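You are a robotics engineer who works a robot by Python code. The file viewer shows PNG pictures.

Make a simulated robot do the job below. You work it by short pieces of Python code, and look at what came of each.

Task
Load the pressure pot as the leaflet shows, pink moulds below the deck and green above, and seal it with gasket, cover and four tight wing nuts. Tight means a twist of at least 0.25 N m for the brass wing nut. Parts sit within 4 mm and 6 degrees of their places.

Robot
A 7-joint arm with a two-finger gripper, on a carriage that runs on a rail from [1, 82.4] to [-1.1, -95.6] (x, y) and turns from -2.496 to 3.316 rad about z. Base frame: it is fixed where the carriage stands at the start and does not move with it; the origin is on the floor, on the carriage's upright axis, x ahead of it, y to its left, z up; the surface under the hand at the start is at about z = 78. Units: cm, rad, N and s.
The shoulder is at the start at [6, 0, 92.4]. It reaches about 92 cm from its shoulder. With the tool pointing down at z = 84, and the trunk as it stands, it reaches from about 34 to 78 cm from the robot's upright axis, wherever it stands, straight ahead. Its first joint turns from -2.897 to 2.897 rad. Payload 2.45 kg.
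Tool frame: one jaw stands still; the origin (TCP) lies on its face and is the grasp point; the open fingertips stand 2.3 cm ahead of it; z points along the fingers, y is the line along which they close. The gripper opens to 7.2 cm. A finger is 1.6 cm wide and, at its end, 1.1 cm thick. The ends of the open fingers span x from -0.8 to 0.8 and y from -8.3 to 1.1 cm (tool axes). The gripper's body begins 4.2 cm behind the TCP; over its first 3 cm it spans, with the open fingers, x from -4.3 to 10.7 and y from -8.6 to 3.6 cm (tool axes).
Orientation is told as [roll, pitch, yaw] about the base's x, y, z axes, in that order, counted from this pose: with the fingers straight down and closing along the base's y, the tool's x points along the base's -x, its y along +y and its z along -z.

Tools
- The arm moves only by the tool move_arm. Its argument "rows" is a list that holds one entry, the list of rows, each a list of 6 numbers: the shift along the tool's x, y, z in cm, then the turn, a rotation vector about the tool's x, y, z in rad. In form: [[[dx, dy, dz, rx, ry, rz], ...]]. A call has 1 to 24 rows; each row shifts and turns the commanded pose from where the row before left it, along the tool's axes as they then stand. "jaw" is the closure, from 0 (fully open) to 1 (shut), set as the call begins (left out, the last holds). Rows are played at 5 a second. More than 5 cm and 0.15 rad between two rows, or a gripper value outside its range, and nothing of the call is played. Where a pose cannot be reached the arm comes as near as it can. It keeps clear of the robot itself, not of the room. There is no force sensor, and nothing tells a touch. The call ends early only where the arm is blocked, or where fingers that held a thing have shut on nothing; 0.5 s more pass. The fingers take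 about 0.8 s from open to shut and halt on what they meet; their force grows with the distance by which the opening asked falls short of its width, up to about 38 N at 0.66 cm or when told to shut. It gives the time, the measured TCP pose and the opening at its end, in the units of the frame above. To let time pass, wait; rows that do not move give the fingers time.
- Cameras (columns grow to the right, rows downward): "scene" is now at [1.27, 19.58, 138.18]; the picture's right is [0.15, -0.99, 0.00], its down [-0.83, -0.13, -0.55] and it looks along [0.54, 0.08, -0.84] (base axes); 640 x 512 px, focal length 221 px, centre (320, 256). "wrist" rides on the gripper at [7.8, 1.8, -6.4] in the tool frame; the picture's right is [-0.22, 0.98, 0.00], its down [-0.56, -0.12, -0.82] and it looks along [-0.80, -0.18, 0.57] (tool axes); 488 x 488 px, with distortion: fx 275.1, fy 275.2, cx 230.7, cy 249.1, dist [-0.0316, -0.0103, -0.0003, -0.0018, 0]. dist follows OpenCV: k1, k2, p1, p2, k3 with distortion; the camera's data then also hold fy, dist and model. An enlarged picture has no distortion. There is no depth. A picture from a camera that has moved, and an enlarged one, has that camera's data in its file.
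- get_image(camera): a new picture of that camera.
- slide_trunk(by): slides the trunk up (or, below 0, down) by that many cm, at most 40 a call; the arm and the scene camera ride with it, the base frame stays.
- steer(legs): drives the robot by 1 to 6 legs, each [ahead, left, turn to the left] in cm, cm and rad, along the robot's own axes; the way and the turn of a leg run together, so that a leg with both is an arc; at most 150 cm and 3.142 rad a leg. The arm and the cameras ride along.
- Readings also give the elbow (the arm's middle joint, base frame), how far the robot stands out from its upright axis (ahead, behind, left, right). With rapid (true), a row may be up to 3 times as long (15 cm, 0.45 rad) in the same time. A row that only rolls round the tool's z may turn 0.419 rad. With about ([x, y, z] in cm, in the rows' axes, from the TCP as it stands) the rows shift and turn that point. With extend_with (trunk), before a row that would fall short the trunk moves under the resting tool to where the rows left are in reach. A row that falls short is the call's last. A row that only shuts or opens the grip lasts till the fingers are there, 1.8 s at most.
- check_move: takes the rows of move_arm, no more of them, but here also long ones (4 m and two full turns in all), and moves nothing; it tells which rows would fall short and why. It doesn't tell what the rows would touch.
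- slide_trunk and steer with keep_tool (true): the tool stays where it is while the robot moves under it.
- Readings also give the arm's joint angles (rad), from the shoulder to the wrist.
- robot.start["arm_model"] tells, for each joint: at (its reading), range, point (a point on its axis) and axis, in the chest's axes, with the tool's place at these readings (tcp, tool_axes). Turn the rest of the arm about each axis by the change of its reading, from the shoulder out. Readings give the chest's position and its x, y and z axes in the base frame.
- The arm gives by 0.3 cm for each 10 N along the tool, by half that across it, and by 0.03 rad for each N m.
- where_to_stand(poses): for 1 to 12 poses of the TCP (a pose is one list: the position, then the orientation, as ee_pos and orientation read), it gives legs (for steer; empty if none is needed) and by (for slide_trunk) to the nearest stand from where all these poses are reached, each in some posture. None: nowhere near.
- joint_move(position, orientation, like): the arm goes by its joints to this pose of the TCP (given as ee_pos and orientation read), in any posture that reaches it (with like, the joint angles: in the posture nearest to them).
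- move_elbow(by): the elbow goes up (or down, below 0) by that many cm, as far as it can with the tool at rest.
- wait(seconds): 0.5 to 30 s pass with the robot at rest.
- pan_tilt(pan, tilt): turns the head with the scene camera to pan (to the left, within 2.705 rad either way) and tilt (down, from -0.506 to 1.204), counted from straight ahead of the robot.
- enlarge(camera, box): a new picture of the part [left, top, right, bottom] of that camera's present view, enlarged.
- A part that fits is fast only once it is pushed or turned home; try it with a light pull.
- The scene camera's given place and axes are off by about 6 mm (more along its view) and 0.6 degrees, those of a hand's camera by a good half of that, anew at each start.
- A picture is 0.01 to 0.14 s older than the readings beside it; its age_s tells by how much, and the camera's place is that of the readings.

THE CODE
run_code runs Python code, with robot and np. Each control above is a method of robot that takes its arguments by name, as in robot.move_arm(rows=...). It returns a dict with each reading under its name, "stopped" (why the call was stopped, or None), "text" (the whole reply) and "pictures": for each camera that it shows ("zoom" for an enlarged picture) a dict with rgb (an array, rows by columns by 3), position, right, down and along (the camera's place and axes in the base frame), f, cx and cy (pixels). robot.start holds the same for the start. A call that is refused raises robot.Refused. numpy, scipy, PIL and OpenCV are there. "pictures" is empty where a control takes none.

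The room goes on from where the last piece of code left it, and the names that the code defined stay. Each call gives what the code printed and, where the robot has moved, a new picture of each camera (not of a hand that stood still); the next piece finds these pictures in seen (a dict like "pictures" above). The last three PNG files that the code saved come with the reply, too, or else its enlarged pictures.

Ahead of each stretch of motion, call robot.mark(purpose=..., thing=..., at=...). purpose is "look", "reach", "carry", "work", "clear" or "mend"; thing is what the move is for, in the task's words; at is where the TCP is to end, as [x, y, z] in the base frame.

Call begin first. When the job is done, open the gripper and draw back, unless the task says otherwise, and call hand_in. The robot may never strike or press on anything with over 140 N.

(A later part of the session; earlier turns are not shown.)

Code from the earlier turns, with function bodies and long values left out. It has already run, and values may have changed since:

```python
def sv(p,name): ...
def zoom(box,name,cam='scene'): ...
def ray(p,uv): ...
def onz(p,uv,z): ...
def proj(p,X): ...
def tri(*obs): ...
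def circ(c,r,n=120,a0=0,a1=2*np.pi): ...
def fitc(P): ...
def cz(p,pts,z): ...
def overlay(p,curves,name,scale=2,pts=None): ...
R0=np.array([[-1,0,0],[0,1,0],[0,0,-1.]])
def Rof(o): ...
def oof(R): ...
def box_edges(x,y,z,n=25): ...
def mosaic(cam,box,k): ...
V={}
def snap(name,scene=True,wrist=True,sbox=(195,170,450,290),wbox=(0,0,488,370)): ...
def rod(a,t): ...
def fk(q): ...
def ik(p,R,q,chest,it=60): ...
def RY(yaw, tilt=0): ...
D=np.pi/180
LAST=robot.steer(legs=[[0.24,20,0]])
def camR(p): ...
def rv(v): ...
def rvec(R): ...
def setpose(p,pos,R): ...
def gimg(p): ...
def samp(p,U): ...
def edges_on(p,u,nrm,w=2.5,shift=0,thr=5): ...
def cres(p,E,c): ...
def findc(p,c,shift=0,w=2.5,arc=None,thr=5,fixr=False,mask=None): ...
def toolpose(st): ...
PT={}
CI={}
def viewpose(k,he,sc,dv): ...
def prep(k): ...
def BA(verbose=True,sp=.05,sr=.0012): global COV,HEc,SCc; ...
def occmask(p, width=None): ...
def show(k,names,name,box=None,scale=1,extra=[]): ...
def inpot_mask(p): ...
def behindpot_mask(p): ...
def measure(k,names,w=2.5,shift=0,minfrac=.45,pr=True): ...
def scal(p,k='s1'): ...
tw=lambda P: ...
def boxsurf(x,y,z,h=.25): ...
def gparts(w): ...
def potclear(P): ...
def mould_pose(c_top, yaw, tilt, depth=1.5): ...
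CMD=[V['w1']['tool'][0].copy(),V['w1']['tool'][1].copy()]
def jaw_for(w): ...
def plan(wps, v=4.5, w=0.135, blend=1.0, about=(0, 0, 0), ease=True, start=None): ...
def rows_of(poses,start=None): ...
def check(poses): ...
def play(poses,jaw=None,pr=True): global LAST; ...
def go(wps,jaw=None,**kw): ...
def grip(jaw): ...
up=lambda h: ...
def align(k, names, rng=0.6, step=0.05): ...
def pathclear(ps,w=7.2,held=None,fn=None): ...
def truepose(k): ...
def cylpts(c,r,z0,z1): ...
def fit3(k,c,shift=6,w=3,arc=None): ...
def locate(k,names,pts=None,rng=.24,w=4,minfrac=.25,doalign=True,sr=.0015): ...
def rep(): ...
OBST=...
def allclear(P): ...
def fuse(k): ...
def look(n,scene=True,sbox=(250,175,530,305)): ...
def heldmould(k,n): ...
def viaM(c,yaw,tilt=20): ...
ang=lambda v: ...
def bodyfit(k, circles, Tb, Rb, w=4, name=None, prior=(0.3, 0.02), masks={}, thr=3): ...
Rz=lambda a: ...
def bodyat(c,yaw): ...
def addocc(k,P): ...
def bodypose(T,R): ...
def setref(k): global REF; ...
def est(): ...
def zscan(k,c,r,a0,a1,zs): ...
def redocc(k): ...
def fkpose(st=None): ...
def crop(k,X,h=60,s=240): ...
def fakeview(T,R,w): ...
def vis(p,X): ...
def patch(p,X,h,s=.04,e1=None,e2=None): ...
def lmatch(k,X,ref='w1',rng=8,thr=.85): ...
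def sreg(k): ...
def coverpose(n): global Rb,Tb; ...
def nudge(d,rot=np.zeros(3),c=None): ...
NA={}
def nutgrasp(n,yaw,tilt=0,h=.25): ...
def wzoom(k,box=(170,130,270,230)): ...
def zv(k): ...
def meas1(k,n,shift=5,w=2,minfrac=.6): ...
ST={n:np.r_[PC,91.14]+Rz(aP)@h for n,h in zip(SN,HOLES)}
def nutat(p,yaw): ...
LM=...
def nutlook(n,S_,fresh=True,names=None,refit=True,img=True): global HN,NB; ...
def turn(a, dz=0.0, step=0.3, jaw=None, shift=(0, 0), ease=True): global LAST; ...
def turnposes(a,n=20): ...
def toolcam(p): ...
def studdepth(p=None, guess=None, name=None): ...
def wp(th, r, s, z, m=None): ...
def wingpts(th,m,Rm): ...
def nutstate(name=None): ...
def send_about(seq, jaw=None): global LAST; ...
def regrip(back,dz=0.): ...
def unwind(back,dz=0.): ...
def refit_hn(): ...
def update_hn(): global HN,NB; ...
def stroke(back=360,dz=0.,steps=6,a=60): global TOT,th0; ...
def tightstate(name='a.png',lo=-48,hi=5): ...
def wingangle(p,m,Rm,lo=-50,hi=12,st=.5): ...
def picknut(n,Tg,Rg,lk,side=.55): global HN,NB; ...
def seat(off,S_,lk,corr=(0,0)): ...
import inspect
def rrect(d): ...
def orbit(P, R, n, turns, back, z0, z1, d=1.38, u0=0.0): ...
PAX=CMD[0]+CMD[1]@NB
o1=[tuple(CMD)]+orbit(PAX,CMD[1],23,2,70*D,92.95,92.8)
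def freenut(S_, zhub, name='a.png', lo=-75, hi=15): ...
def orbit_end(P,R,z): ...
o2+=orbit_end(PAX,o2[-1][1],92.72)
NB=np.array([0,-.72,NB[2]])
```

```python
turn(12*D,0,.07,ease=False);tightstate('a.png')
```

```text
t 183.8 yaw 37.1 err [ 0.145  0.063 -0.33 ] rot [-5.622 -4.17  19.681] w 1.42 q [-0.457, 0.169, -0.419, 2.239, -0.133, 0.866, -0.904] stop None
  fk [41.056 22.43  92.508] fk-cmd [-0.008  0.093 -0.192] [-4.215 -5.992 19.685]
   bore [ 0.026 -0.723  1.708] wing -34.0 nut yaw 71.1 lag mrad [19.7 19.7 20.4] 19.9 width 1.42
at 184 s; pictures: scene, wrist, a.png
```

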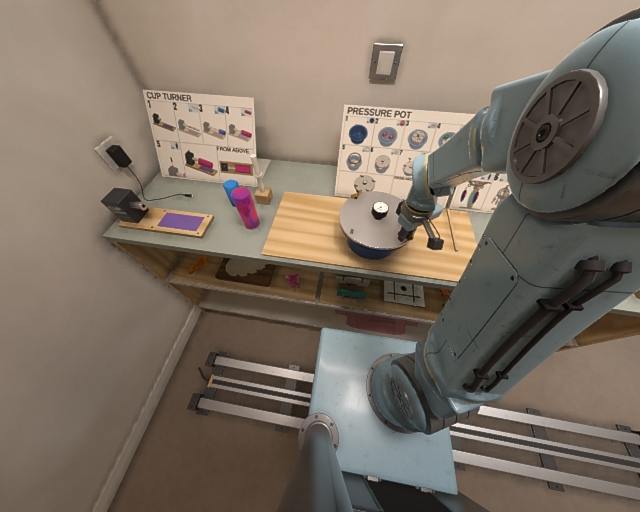

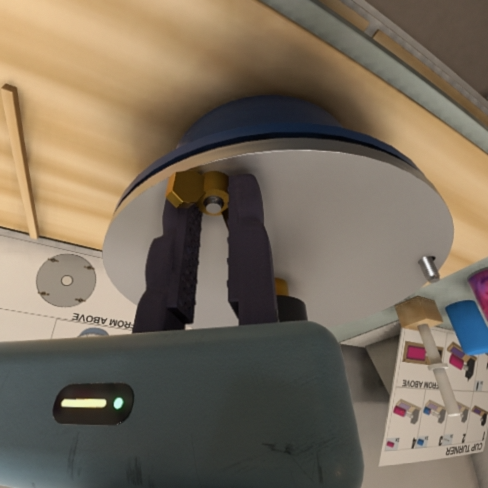

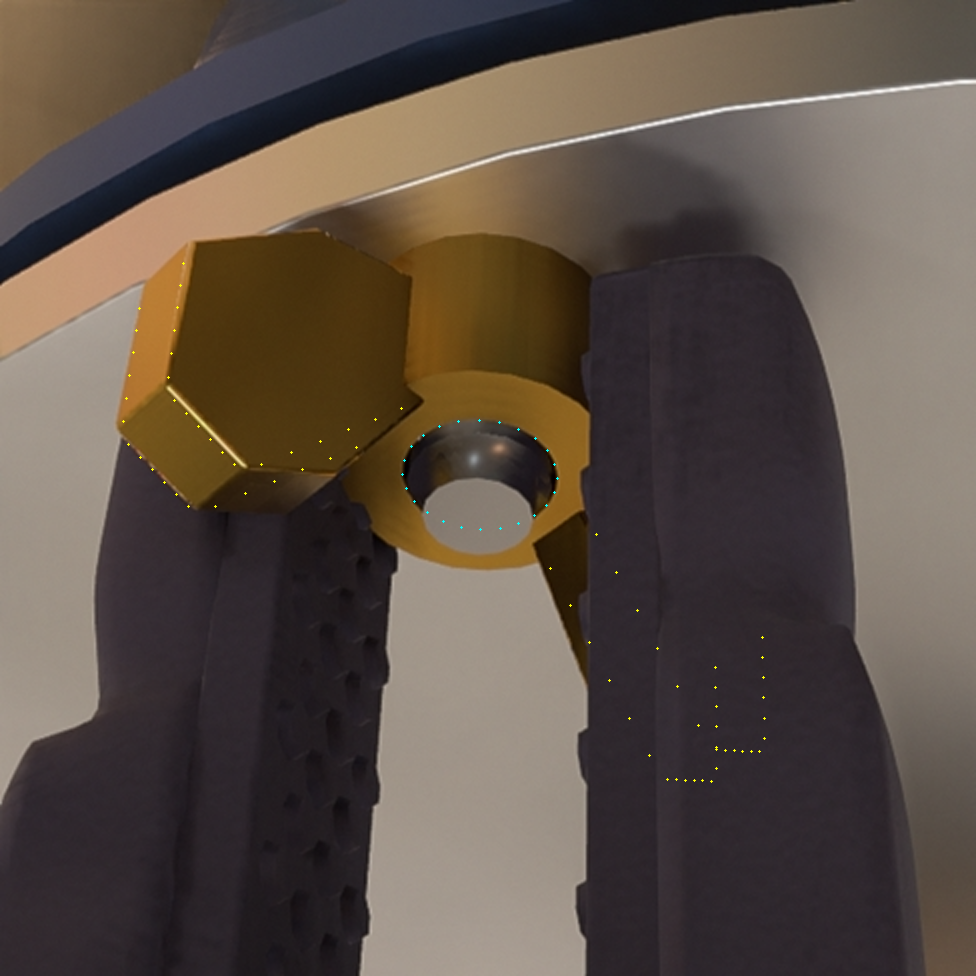

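```python
robot.mark(purpose='clear',thing='wing nut',at=[40.5,22.5,96.5]);grip(jaw_for(3.1));rep();th,lag=tightstate('b.png')
OBST['nNR']=(ST['NR'][0],ST['NR'][1],2.2,92.1)
print(NA['nc']/D,PT['nc'],CI['ncb'],PT['nd'],CI['ndb'])
Tg,Rg=nutgrasp('nc',NA['nc']-np.pi,h=.2);print(Tg,oof(Rg)/D)
T,R=CMD
ps=plan([(T+R[:,1]*.6+up(.6),R,1.2),(T+R[:,1]*.7+up(4.2),R),(np.array([38.6,14,97.]),RY(8*D)),(np.r_[Tg[:2]+[-.3,4],96],RY(-45*D)),(Tg+Rg[:,1]*.3+up(8),Rg),(Tg+Rg[:,1]*.55+up(3),Rg,2)],blend=1.2,w=.145)
save=list(CMD);CMD[:]=ps[2];pc=pathclear(ps[3:],3.1,fn=allclear);CMD[:]=save;print(len(ps),pc,check(ps));print(np.array([np.r_[t,oof(r)[2]/D] for t,r in ps]).round(1))
```

```text
t 184.4 T [41.11 22.48 92.45] err [ 0.045  0.143 -0.25 ] rot [-3.015 -0.954 -0.317] w 3.13 q [-0.459, 0.173, -0.421, 2.238, -0.133, 0.871, -0.885] chest [0.12, 19.91, 92.43] cmd-fk [ 0.175 19.772 92.643] stop None
  fk [41.02  22.455 92.407] fk-cmd [-0.045  0.118 -0.293] [-5.077  0.596 -1.715]
   bore [-0.057 -0.848  1.708] wing -35.0 nut yaw 71.0 lag mrad [-0.3 -1.7  0.4] -0.6 width 3.13
109.68306951958454 [36.439 -7.288 79.082] [36.439 -7.288 79.082  0.425] [42.43  -9.793 79.082] [42.43  -9.793 79.082  0.423]
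[37.193 -7.019 80.582] [  0.      0.    -70.317]
19 {'fing': 2.53, 'body': 2.82, 'cam': 10.18, 'conn': 2.79, 'wrist': 2.29} every row is in reach
[[ 40.9  22.6  93.1  36. ]
 [ 40.6  22.7  95.6  35.4]
 [ 40.2  21.   96.9  29.9]
 [ 39.6  18.5  96.9  22. ]
 [ 39.1  16.   97.   14.1]
 [ 38.6  13.4  97.    6.3]
 [ 38.3  10.9  96.8  -1.6]
 [ 38.    8.4  96.7  -9.5]
 [ 37.8   5.9  96.5 -17.4]
 [ 37.5   3.3  96.4 -25.2]
 [ 37.3   0.8  96.2 -33.1]
 [ 37.   -1.7  96.1 -41. ]
 [ 37.   -3.6  94.8 -48.9]
 [ 37.2  -4.8  92.6 -56.7]
 [ 37.3  -6.   90.3 -64.6]
 [ 37.5  -6.8  88.1 -69.9]
 [ 37.6  -6.9  86.2 -70.3]
 [ 37.7  -6.8  84.3 -70.3]
 [ 37.7  -6.8  83.6 -70.3]]
at 184 s; pictures: scene, wrist, b.png
```

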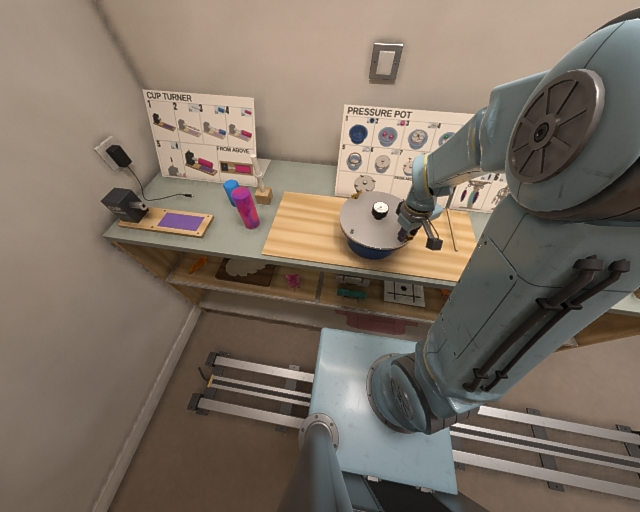

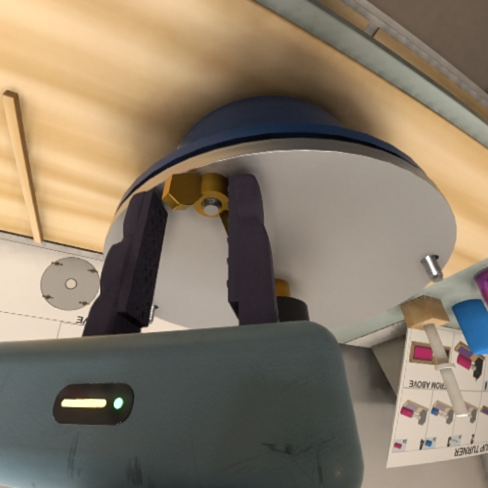

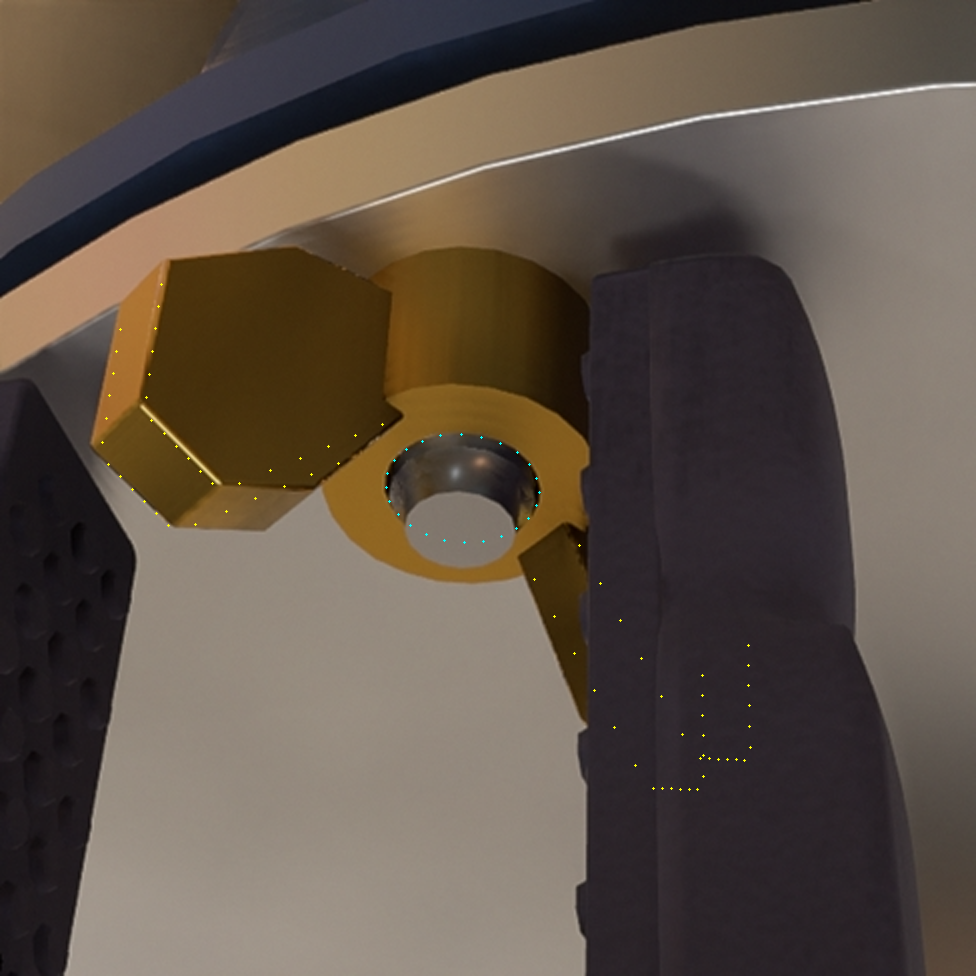

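```python
T,R=CMD;p0=(T+R[:,1]*.5+up(.4),R)
ps=[p0]+plan([(T+R[:,1]*.7+up(4.2),R),(np.array([38.6,14,97.]),RY(8*D)),(np.r_[Tg[:2]+[-.3,4],96],RY(-45*D)),(Tg+Rg[:,1]*.3+up(8),Rg),(Tg+Rg[:,1]*.55+up(3),Rg,2)],blend=1.2,w=.145,start=p0)
print(len(ps),np.array([np.r_[t,oof(r)[2]/D] for t,r in ps[:5]]).round(1))
robot.mark(purpose='reach',thing='wing nut',at=Tg.round(1).tolist())
play(ps);rep();look(46)
print(fit3('w46',CI['ncb'],8,2),fit3('w46',CI['ndb'],8,2));show('w46',['ncb','ndb'],'a.png');zoom((400,150,560,290),'b.png')
```

```text
19 [[40.8 22.7 93.1 36. ]
 [40.7 22.8 94.8 35.9]
 [40.4 21.6 96.9 31.9]
 [39.8 19.1 96.9 24. ]
 [39.2 16.5 97.  16. ]]
t 188.7 T [37.47 -6.99 83.46] err [-0.24  -0.156 -0.122] rot [-1.884 -0.671 -2.738] w 3.13 q [0.105, 0.572, -0.775, 2.145, 0.449, 0.782, -0.309] chest [0.12, 19.91, 92.44] cmd-fk [ 0.342 19.936 92.519] stop None
  fk [37.498 -6.879 83.414] fk-cmd [-0.212 -0.046 -0.169] [-0.812  0.208 -2.205]
(array([36.448, -7.246, 79.082,  0.424]), np.float64(1.0), np.float64(1.0)) (array([42.409, -9.747, 79.082,  0.424]), np.float64(0.89), np.float64(0.89))
at 189 s; pictures: scene, wrist, a.png, b.png
```

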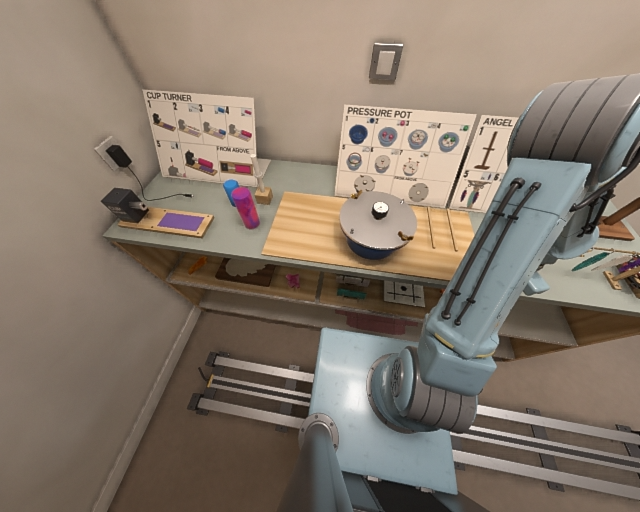

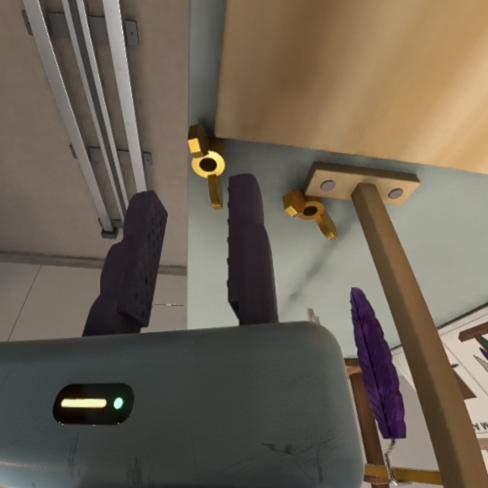

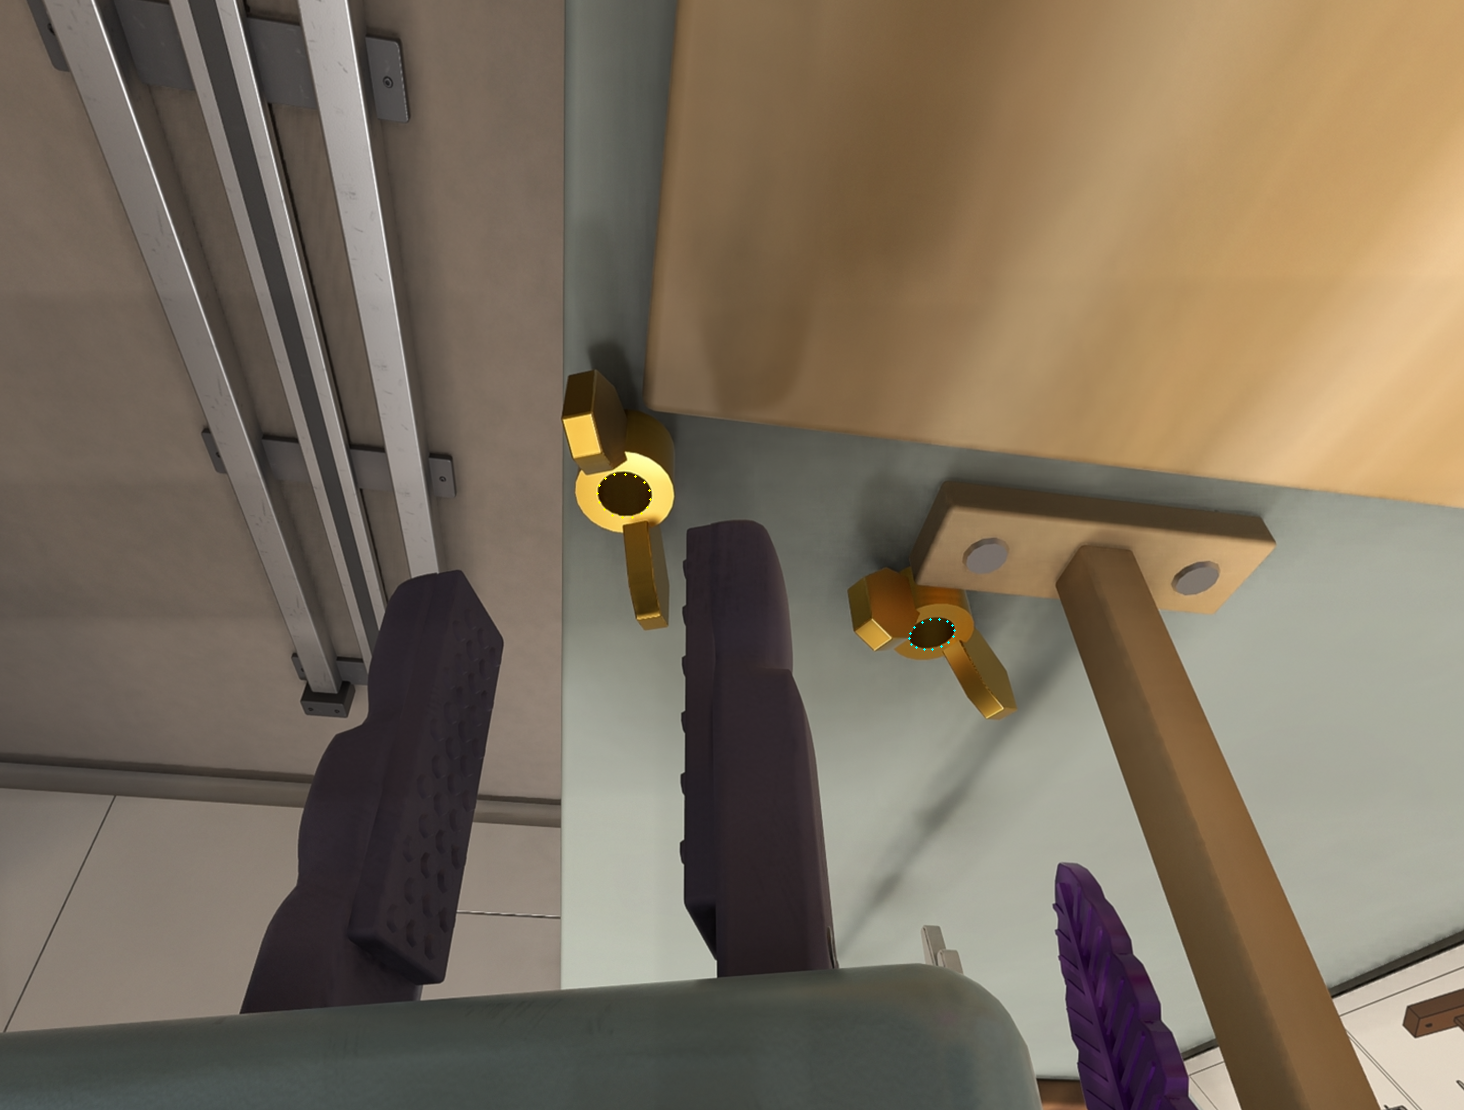

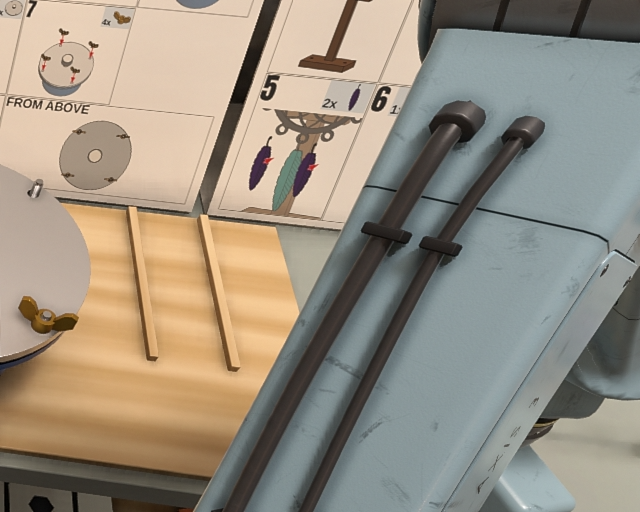

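```python
p=V['w46']
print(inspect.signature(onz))
for nm,uv,z in(('corner',(645,403),78.88),('edge',(1000,449),78.88),('edge2',(1460,506),78.88),('front',(678,5),78.88),('table',(563,300),77.98),('table',(562,900),77.98),('foot1',(952,505),78.65),('foot2',(917,582),78.65),('foot3',(1216,612),78.65),('foot4',(1276,545),78.65),('post1',(1057,590),78.65),('post2',(1084,546),78.65),('post3',(1131,551),78.65)):
    print(nm,onz(p,uv,z))
print(truepose('w46')[0],truepose('w46')[0]-CMD[0])
for s in(0,.55):print([(Tg+Rg@np.array([x,y+s,2.3])).round(2) for x in(-.8,.8) for y in(0,1.1)])
```

```text
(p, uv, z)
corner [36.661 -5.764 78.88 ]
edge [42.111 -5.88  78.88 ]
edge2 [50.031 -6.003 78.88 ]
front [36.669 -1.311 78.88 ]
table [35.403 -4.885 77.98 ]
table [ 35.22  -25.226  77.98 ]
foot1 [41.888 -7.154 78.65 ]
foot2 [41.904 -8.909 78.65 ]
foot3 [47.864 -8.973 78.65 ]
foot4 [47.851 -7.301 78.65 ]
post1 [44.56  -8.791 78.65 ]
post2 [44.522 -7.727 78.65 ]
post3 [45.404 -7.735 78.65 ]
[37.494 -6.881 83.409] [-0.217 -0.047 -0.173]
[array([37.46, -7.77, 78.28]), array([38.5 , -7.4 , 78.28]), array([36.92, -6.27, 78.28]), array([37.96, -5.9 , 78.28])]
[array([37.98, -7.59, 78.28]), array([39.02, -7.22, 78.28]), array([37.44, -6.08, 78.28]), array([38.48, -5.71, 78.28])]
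at 189 s; pictures: none, as the robot has not moved
```

```python
PT['nc']=np.array([36.445,-7.26,79.082])
CMD[0]=CMD[0]+[-.14,-.04,-.11]
Tg,Rg=nutgrasp('nc',-84*D,h=.22)
robot.mark(purpose='reach',thing='wing nut',at=Tg.round(1).tolist())
go([(Tg+Rg[:,1]*.5+up(1),Rg,1.3),(Tg,Rg,.6)]);T,R=rep();print(R.T@(PT['nc']-T))
h=R.T@(PT['nc']-T)
if abs(h[0])<.2 and -1.05<h[1]<-.6 and abs(h[2]-1.52)<.2:
    grip(1.0);rep();look(47,scene=False);k='w47';wzoom(k,(155,125,275,245));T,R=V[k]['tool'];HN=R.T@(PT['nc']-T);HN[1]=-.706;print('by pose',HN);update_hn();nutstate('b.png');show('w47',['ndb'],'a.png')
```

```text
t 189.9 T [37.28 -6.98 80.47] err [ 0.039  0.196 -0.132] rot [-0.103  0.995 -3.923] w 3.13 q [0.117, 0.648, -0.773, 2.168, 0.599, 0.738, -0.183] chest [0.12, 19.91, 92.44] cmd-fk [ 0.145 19.648 92.568] stop None
  fk [37.225 -6.934 80.384] fk-cmd [-0.015  0.242 -0.218] [ 1.481  1.542 -6.083]
[-0.249 -0.807  1.303]
at 190 s; pictures: scene, wrist
```

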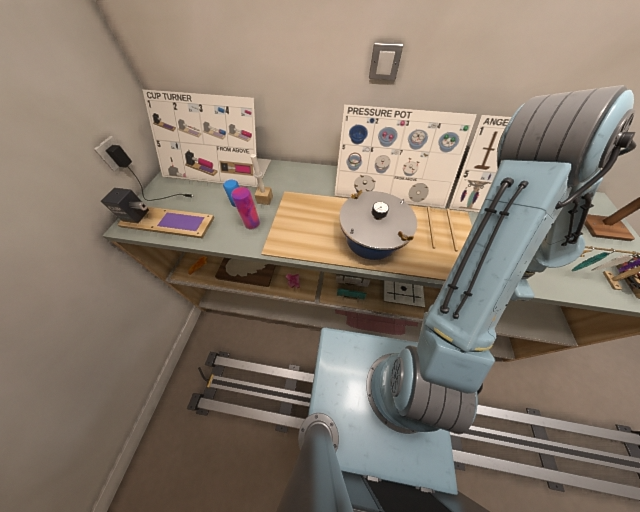

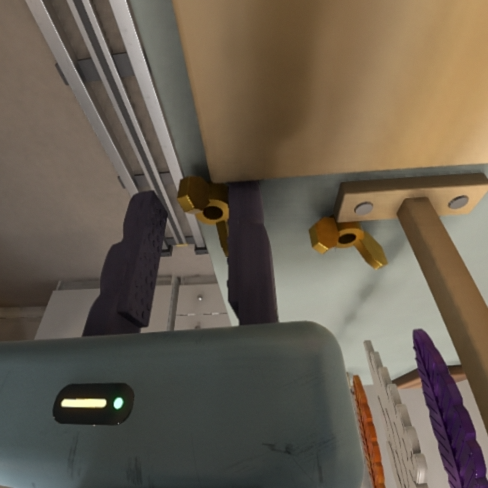

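```python
grip(1.0);rep();look(47,scene=False);k='w47';wzoom(k,(155,125,275,245));T,R=V[k]['tool'];HN=R.T@(PT['nc']-T);HN[1]=-.706;print('by pose',HN);update_hn();nutstate('b.png');show('w47',['ndb'],'a.png')
big47=mosaic('wrist',(0,0,488,488),3);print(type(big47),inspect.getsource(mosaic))
```

```text
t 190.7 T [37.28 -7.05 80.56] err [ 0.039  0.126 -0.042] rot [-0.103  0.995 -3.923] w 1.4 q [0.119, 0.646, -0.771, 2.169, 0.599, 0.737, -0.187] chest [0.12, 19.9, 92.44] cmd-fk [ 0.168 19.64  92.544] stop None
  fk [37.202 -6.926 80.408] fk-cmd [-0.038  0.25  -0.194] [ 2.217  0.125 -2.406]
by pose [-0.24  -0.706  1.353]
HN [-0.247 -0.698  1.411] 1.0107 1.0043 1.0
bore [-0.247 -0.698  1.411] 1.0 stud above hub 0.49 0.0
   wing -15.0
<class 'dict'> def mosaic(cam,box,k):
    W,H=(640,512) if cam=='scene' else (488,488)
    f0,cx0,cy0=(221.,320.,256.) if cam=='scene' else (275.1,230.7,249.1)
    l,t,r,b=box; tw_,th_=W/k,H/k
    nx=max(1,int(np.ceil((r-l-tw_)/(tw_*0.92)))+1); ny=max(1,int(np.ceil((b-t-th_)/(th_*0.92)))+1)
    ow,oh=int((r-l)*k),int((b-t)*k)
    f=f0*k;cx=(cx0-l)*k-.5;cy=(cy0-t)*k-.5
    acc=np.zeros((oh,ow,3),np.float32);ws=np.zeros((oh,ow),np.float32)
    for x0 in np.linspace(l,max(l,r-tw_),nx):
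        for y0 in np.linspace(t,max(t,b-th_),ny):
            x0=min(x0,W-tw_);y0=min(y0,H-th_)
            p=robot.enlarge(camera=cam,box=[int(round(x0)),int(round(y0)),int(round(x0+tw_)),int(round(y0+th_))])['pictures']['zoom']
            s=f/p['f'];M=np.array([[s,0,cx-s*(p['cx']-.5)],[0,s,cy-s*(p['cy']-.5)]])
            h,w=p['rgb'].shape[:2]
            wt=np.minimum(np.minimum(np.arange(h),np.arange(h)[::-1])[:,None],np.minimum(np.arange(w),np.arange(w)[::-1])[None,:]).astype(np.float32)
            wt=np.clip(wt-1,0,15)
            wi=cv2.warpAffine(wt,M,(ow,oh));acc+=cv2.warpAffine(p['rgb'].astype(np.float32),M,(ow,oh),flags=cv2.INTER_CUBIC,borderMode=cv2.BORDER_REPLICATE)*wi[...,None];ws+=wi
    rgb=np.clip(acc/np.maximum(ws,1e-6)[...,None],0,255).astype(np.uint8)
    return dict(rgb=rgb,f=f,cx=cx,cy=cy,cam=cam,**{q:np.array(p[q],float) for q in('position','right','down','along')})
at 191 s; pictures: scene, wrist, b.png, a.png
```

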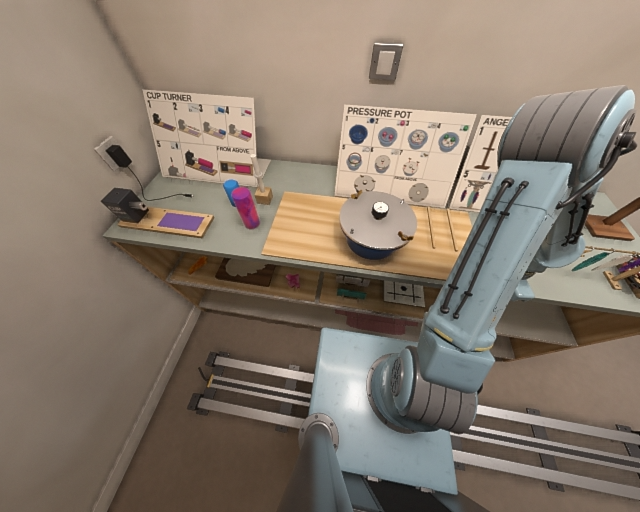

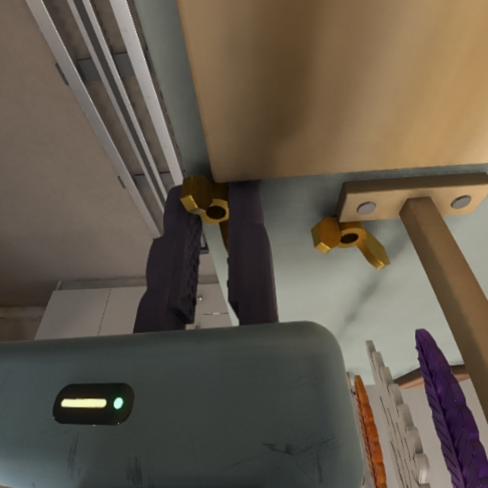

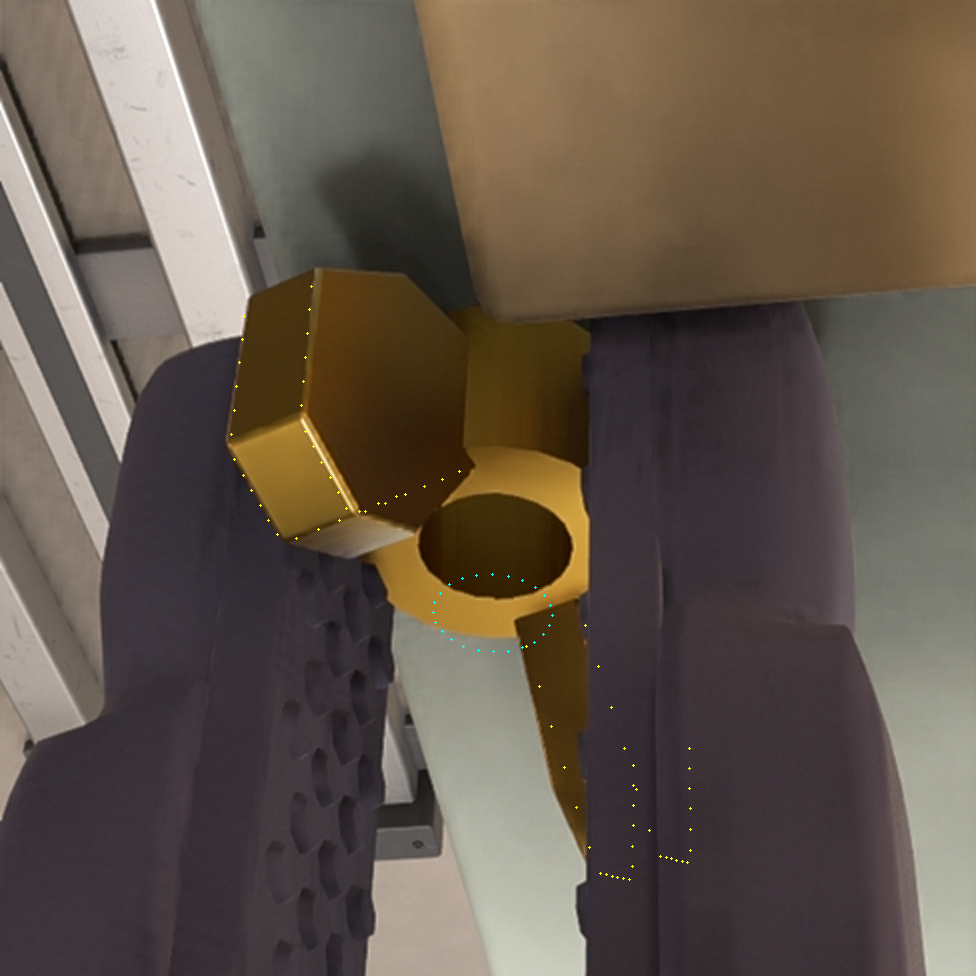

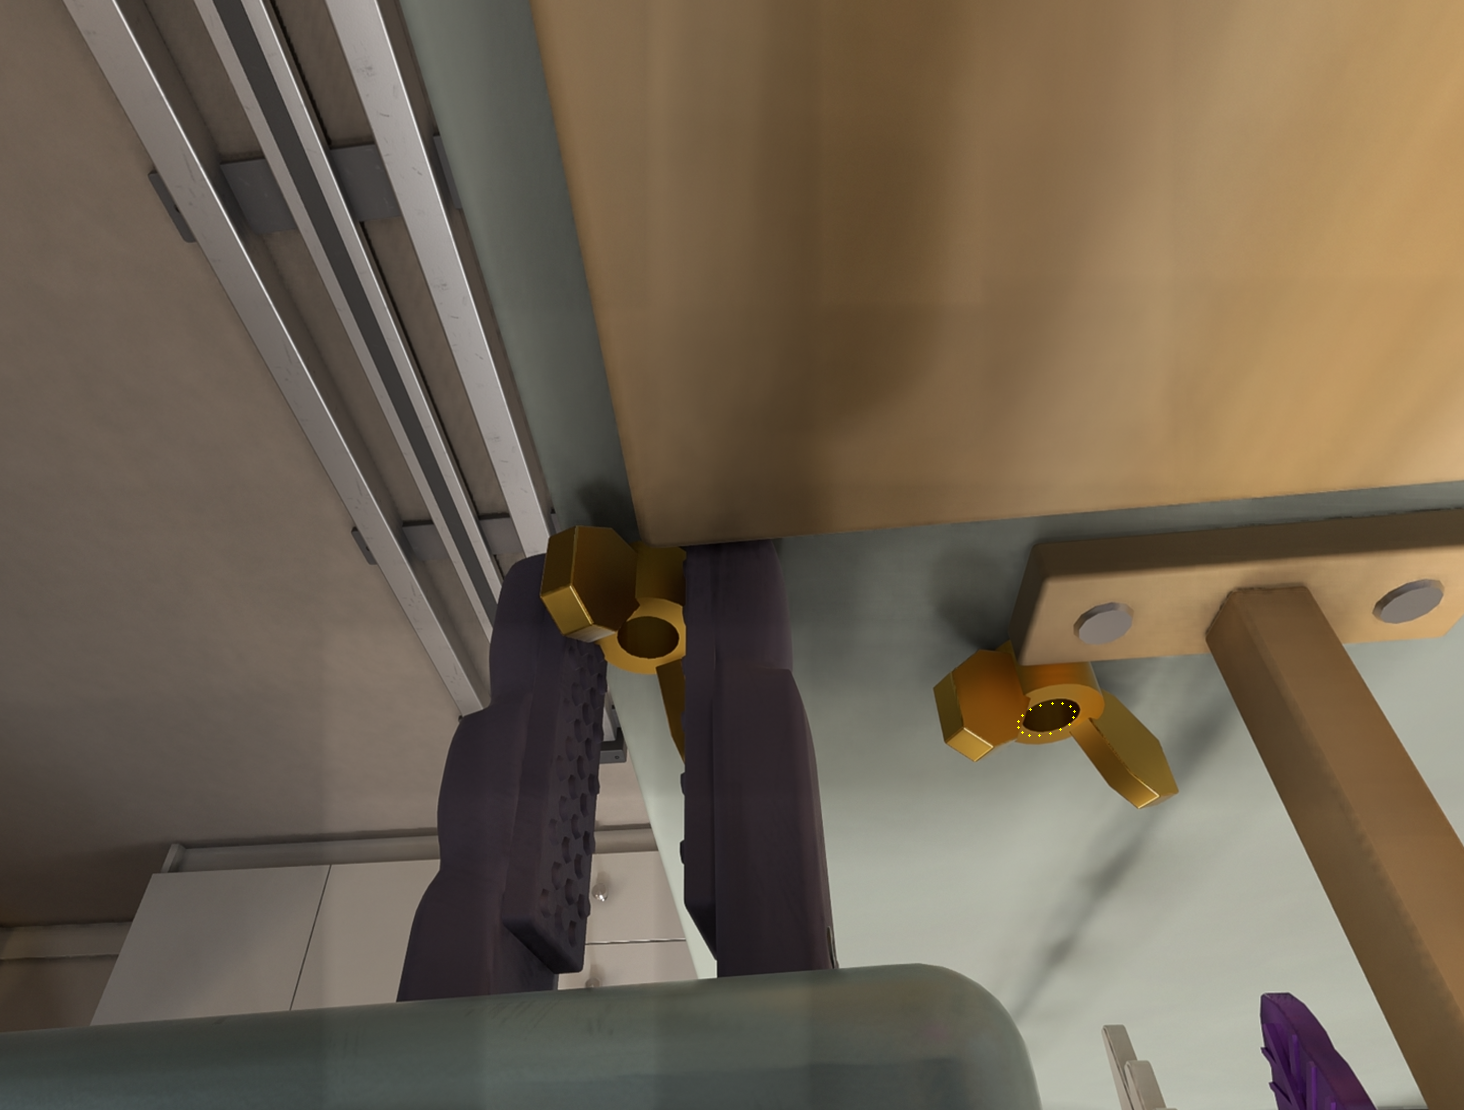

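```python
held=boxsurf((-2.2,2.2),(-.8,.8),(-2.3,0))+NB
S_='FR';P0=CMD[0]+CMD[1]@NB
CMD[0]=CMD[0]+[.05,.1,-.05];P0=CMD[0]+CMD[1]@NB
ps=plan([(*nutat(P0+up(1.6),-84),1.8),nutat([37.5,-2,87],-70),nutat([47,10,93.6],-38),nutat(np.r_[ST[S_][:2]+[-.7,-.9],93.6],-12),(*nutat(ST[S_]+up(1.8),-10),1.5),(*nutat(ST[S_]+up(.9),-10),.5)],blend=1.4,w=.145,about=NB)
pc=pathclear(ps,1.5,held,allclear);print(len(ps),pc,check(ps));print(np.array([np.r_[t+r@NB,oof(r)[2]/D] for t,r in ps]).round(1))
robot.mark(purpose='carry',thing='wing nut',at=nutat(ST[S_]-up(.9),-10)[0].round(1).tolist())
if min(pc.values())>.6 and 1.3<LAST['width']<1.55:
    play(ps);rep();off=nutlook(48,S_);show('w48',LM,'c.png')
```

```text
15 {'fing': 1.25, 'body': 3.32, 'cam': 5.95, 'conn': 3.01, 'wrist': 1.96, 'held': 1.01} every row is in reach
[[ 36.6  -7.4  78.7 -84. ]
 [ 36.8  -6.4  80.9 -81.5]
 [ 37.1  -4.2  84.  -75.7]
 [ 38.   -1.7  86.9 -69.1]
 [ 40.    1.1  88.7 -61.7]
 [ 42.2   4.   90.3 -54. ]
 [ 44.5   6.9  91.9 -46.4]
 [ 46.8   9.8  93.2 -38.7]
 [ 49.2  12.8  93.6 -31.1]
 [ 51.6  16.   93.6 -23.4]
 [ 54.   19.1  93.6 -15.8]
 [ 55.5  21.1  93.2 -11.1]
 [ 55.9  21.6  92.6 -10. ]
 [ 55.9  21.6  92.2 -10. ]
 [ 55.9  21.6  92.  -10. ]]
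t 194.0 T [55.84 22.3  94.48] err [ 0.069 -0.018 -0.041] rot [-3.937  0.707 -6.467] w 1.4 q [-0.471, 0.496, -0.585, 1.723, -0.023, 1.199, -0.374] chest [0.12, 19.9, 92.38] cmd-fk [ 0.173 19.9   92.433] stop None
  fk [55.728 22.308 94.438] fk-cmd [-0.043 -0.01  -0.083] [-5.239  5.443 -5.433]
w48 align [ 0.18 -0.04 -0.08] 5.76
w48 cv:0.89 hFR:0.78
w48 dv [0.119 0.015 0.02 ] [-2.406  0.979  3.133] cost 9.7 true [55.861 22.332 94.464] true-cmd [ 0.091  0.014 -0.057] [-6.954  4.826 -1.875]
sreg 4 [-0.001  0.002 -0.039]
bore in tool [-0.247 -0.699  1.411] 0.435 0.96 was [-0.247 -0.698  1.411]
nut bottom - stud top [ 0.077 -0.004  0.848] tilt [-0.277 -0.398]
scene bore - wrist bore [-0.076 -0.023] 0.9
at 194 s; pictures: scene, wrist, a.png, c.png
```

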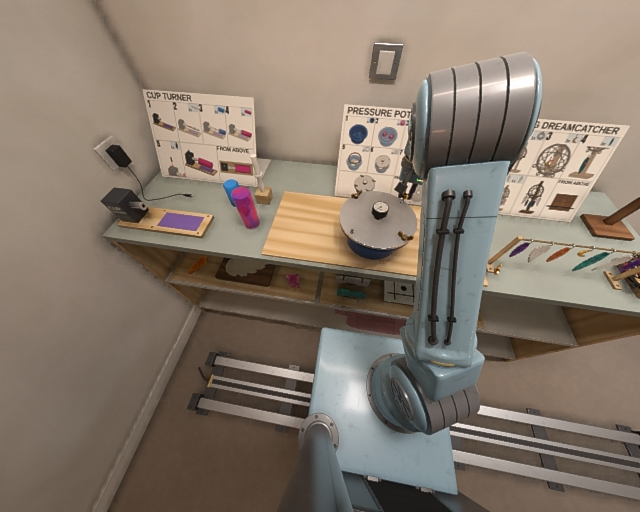

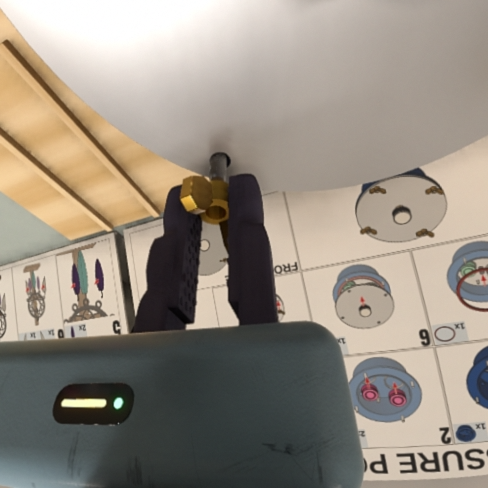

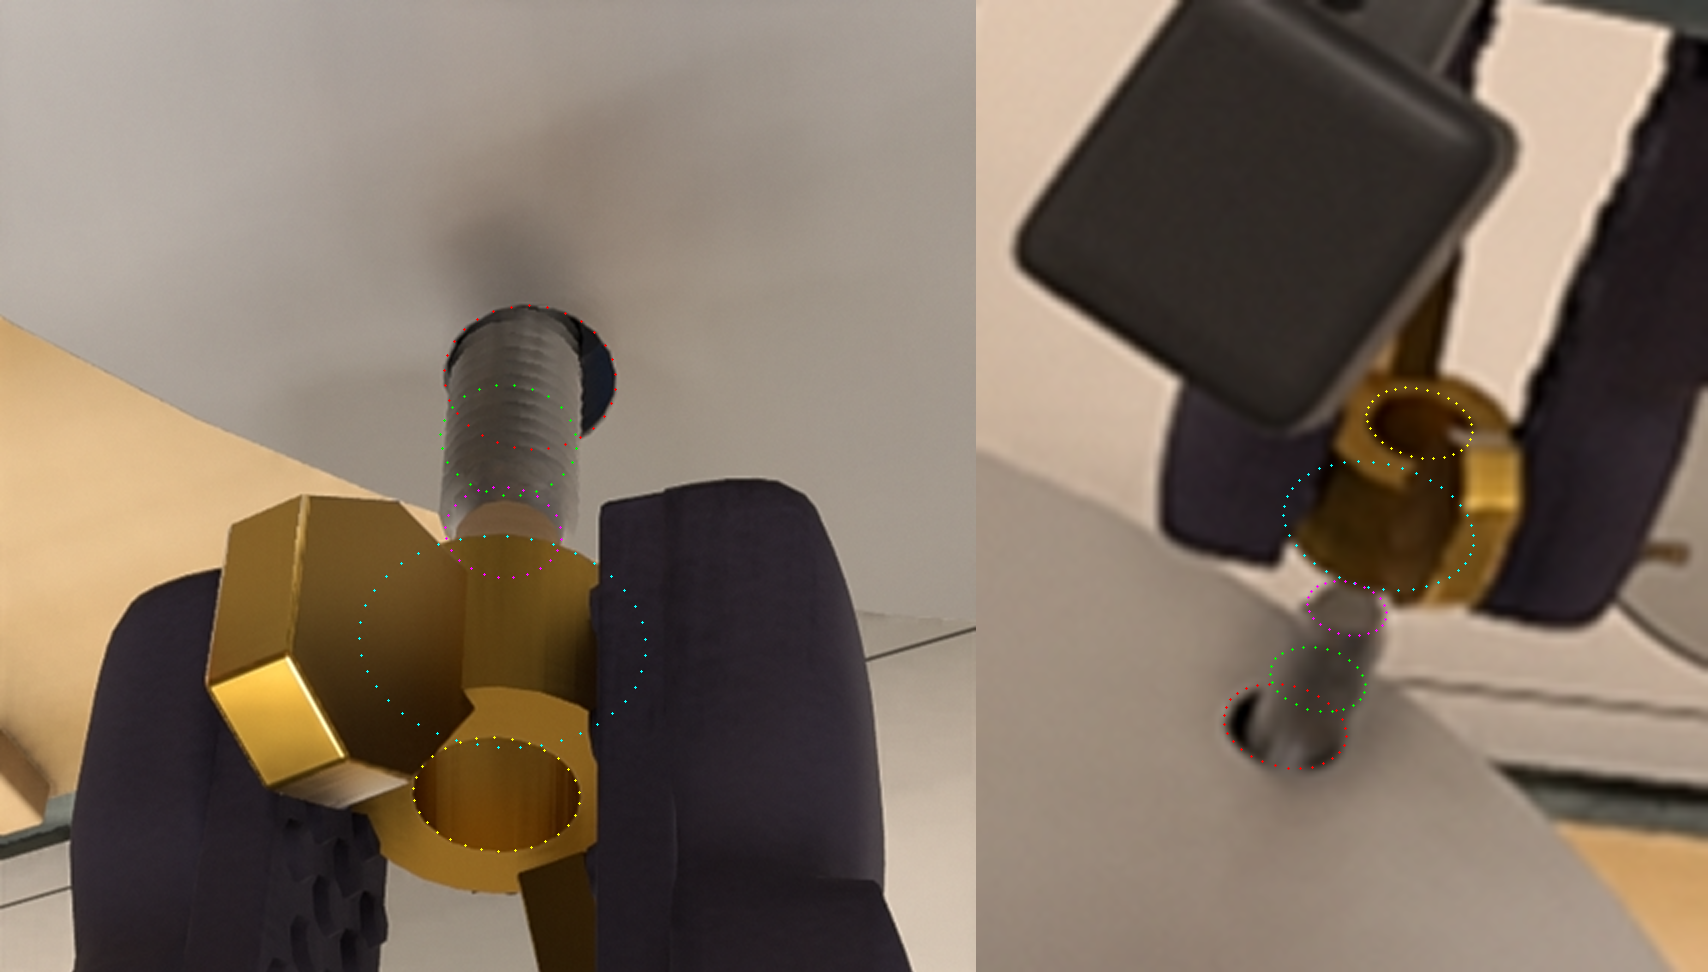

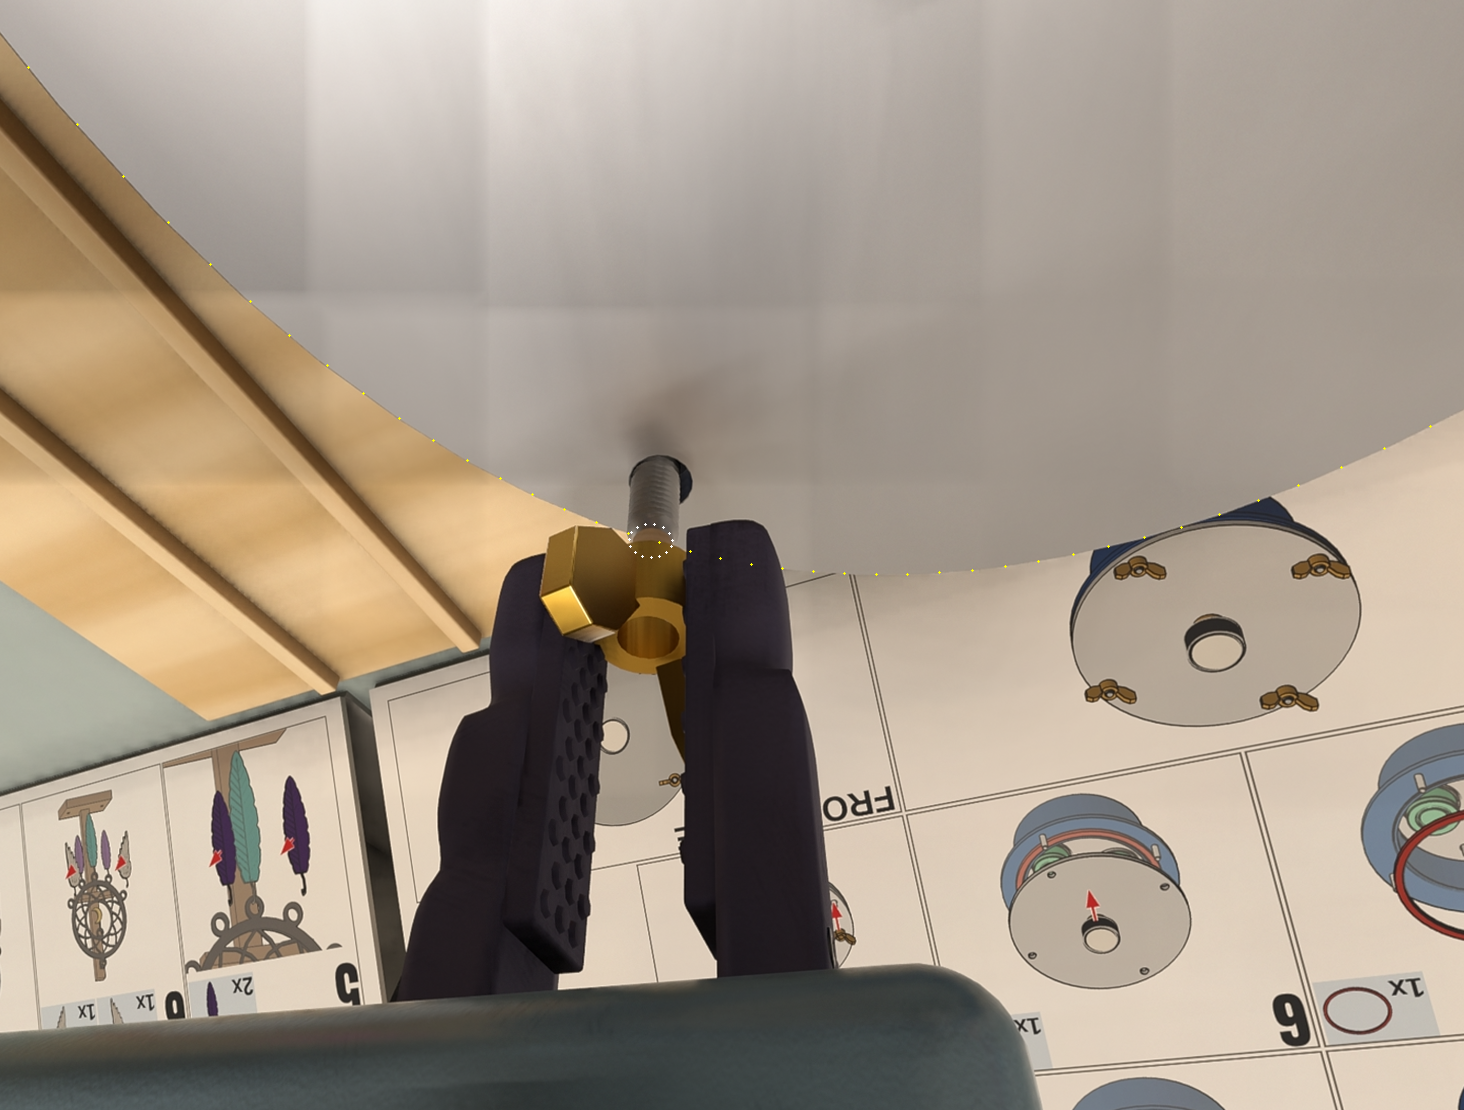

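```python
off=seat(off,'FR',49,(-.01,0));nutstate('b.png')
```

```text
t 195.7 T [55.89 22.28 93.09] err [ 0.129 -0.038 -0.133] rot [-3.583  2.676 -6.463] w 1.34 q [-0.461, 0.513, -0.576, 1.738, 0.003, 1.161, -0.375] chest [0.11, 19.91, 92.38] cmd-fk [ 0.027 20.013 92.418] stop None
  fk [55.864 22.195 93.155] fk-cmd [ 0.103 -0.123 -0.068] [-4.019  4.062 -5.309]
entered 0.4347744899775847
t 196.5 T [55.82 22.25 92.75] err [ 0.059 -0.068  0.157] rot [-1.968  0.355 -7.467] w 1.34 q [-0.461, 0.517, -0.572, 1.745, 0.012, 1.148, -0.372] chest [0.09, 19.91, 92.39] cmd-fk [ 0.06  19.856 92.204] stop None
  fk [55.83  22.352 92.74 ] fk-cmd [0.07  0.034 0.146] [-2.287  3.908 -5.14 ]
w49 align [ 0.1  -0.1  -0.06] 5.38
w49 cv:0.85 hFR:0.38
w49 dv [ 0.113 -0.065 -0.056] [-0.847  1.159  1.213] cost 5.4 true [55.916 22.264 92.676] true-cmd [ 0.155 -0.054  0.083] [-3.491  3.98  -4.211]
sreg 5 [-0.007  0.001 -0.027]
bore in tool [-0.203 -0.681  1.411] 0.431 0.96 was [-0.247 -0.698  1.411]
nut bottom - stud top [ 0.132 -0.063 -0.943] tilt [-0.228 -0.2  ]
scene bore - wrist bore [-0.092  0.01 ] 0.8
bore [-0.202 -0.68   1.411] 0.96 stud above hub -0.21 10.1
   wing -20.0
at 197 s; pictures: scene, wrist, a.png, b.png
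```

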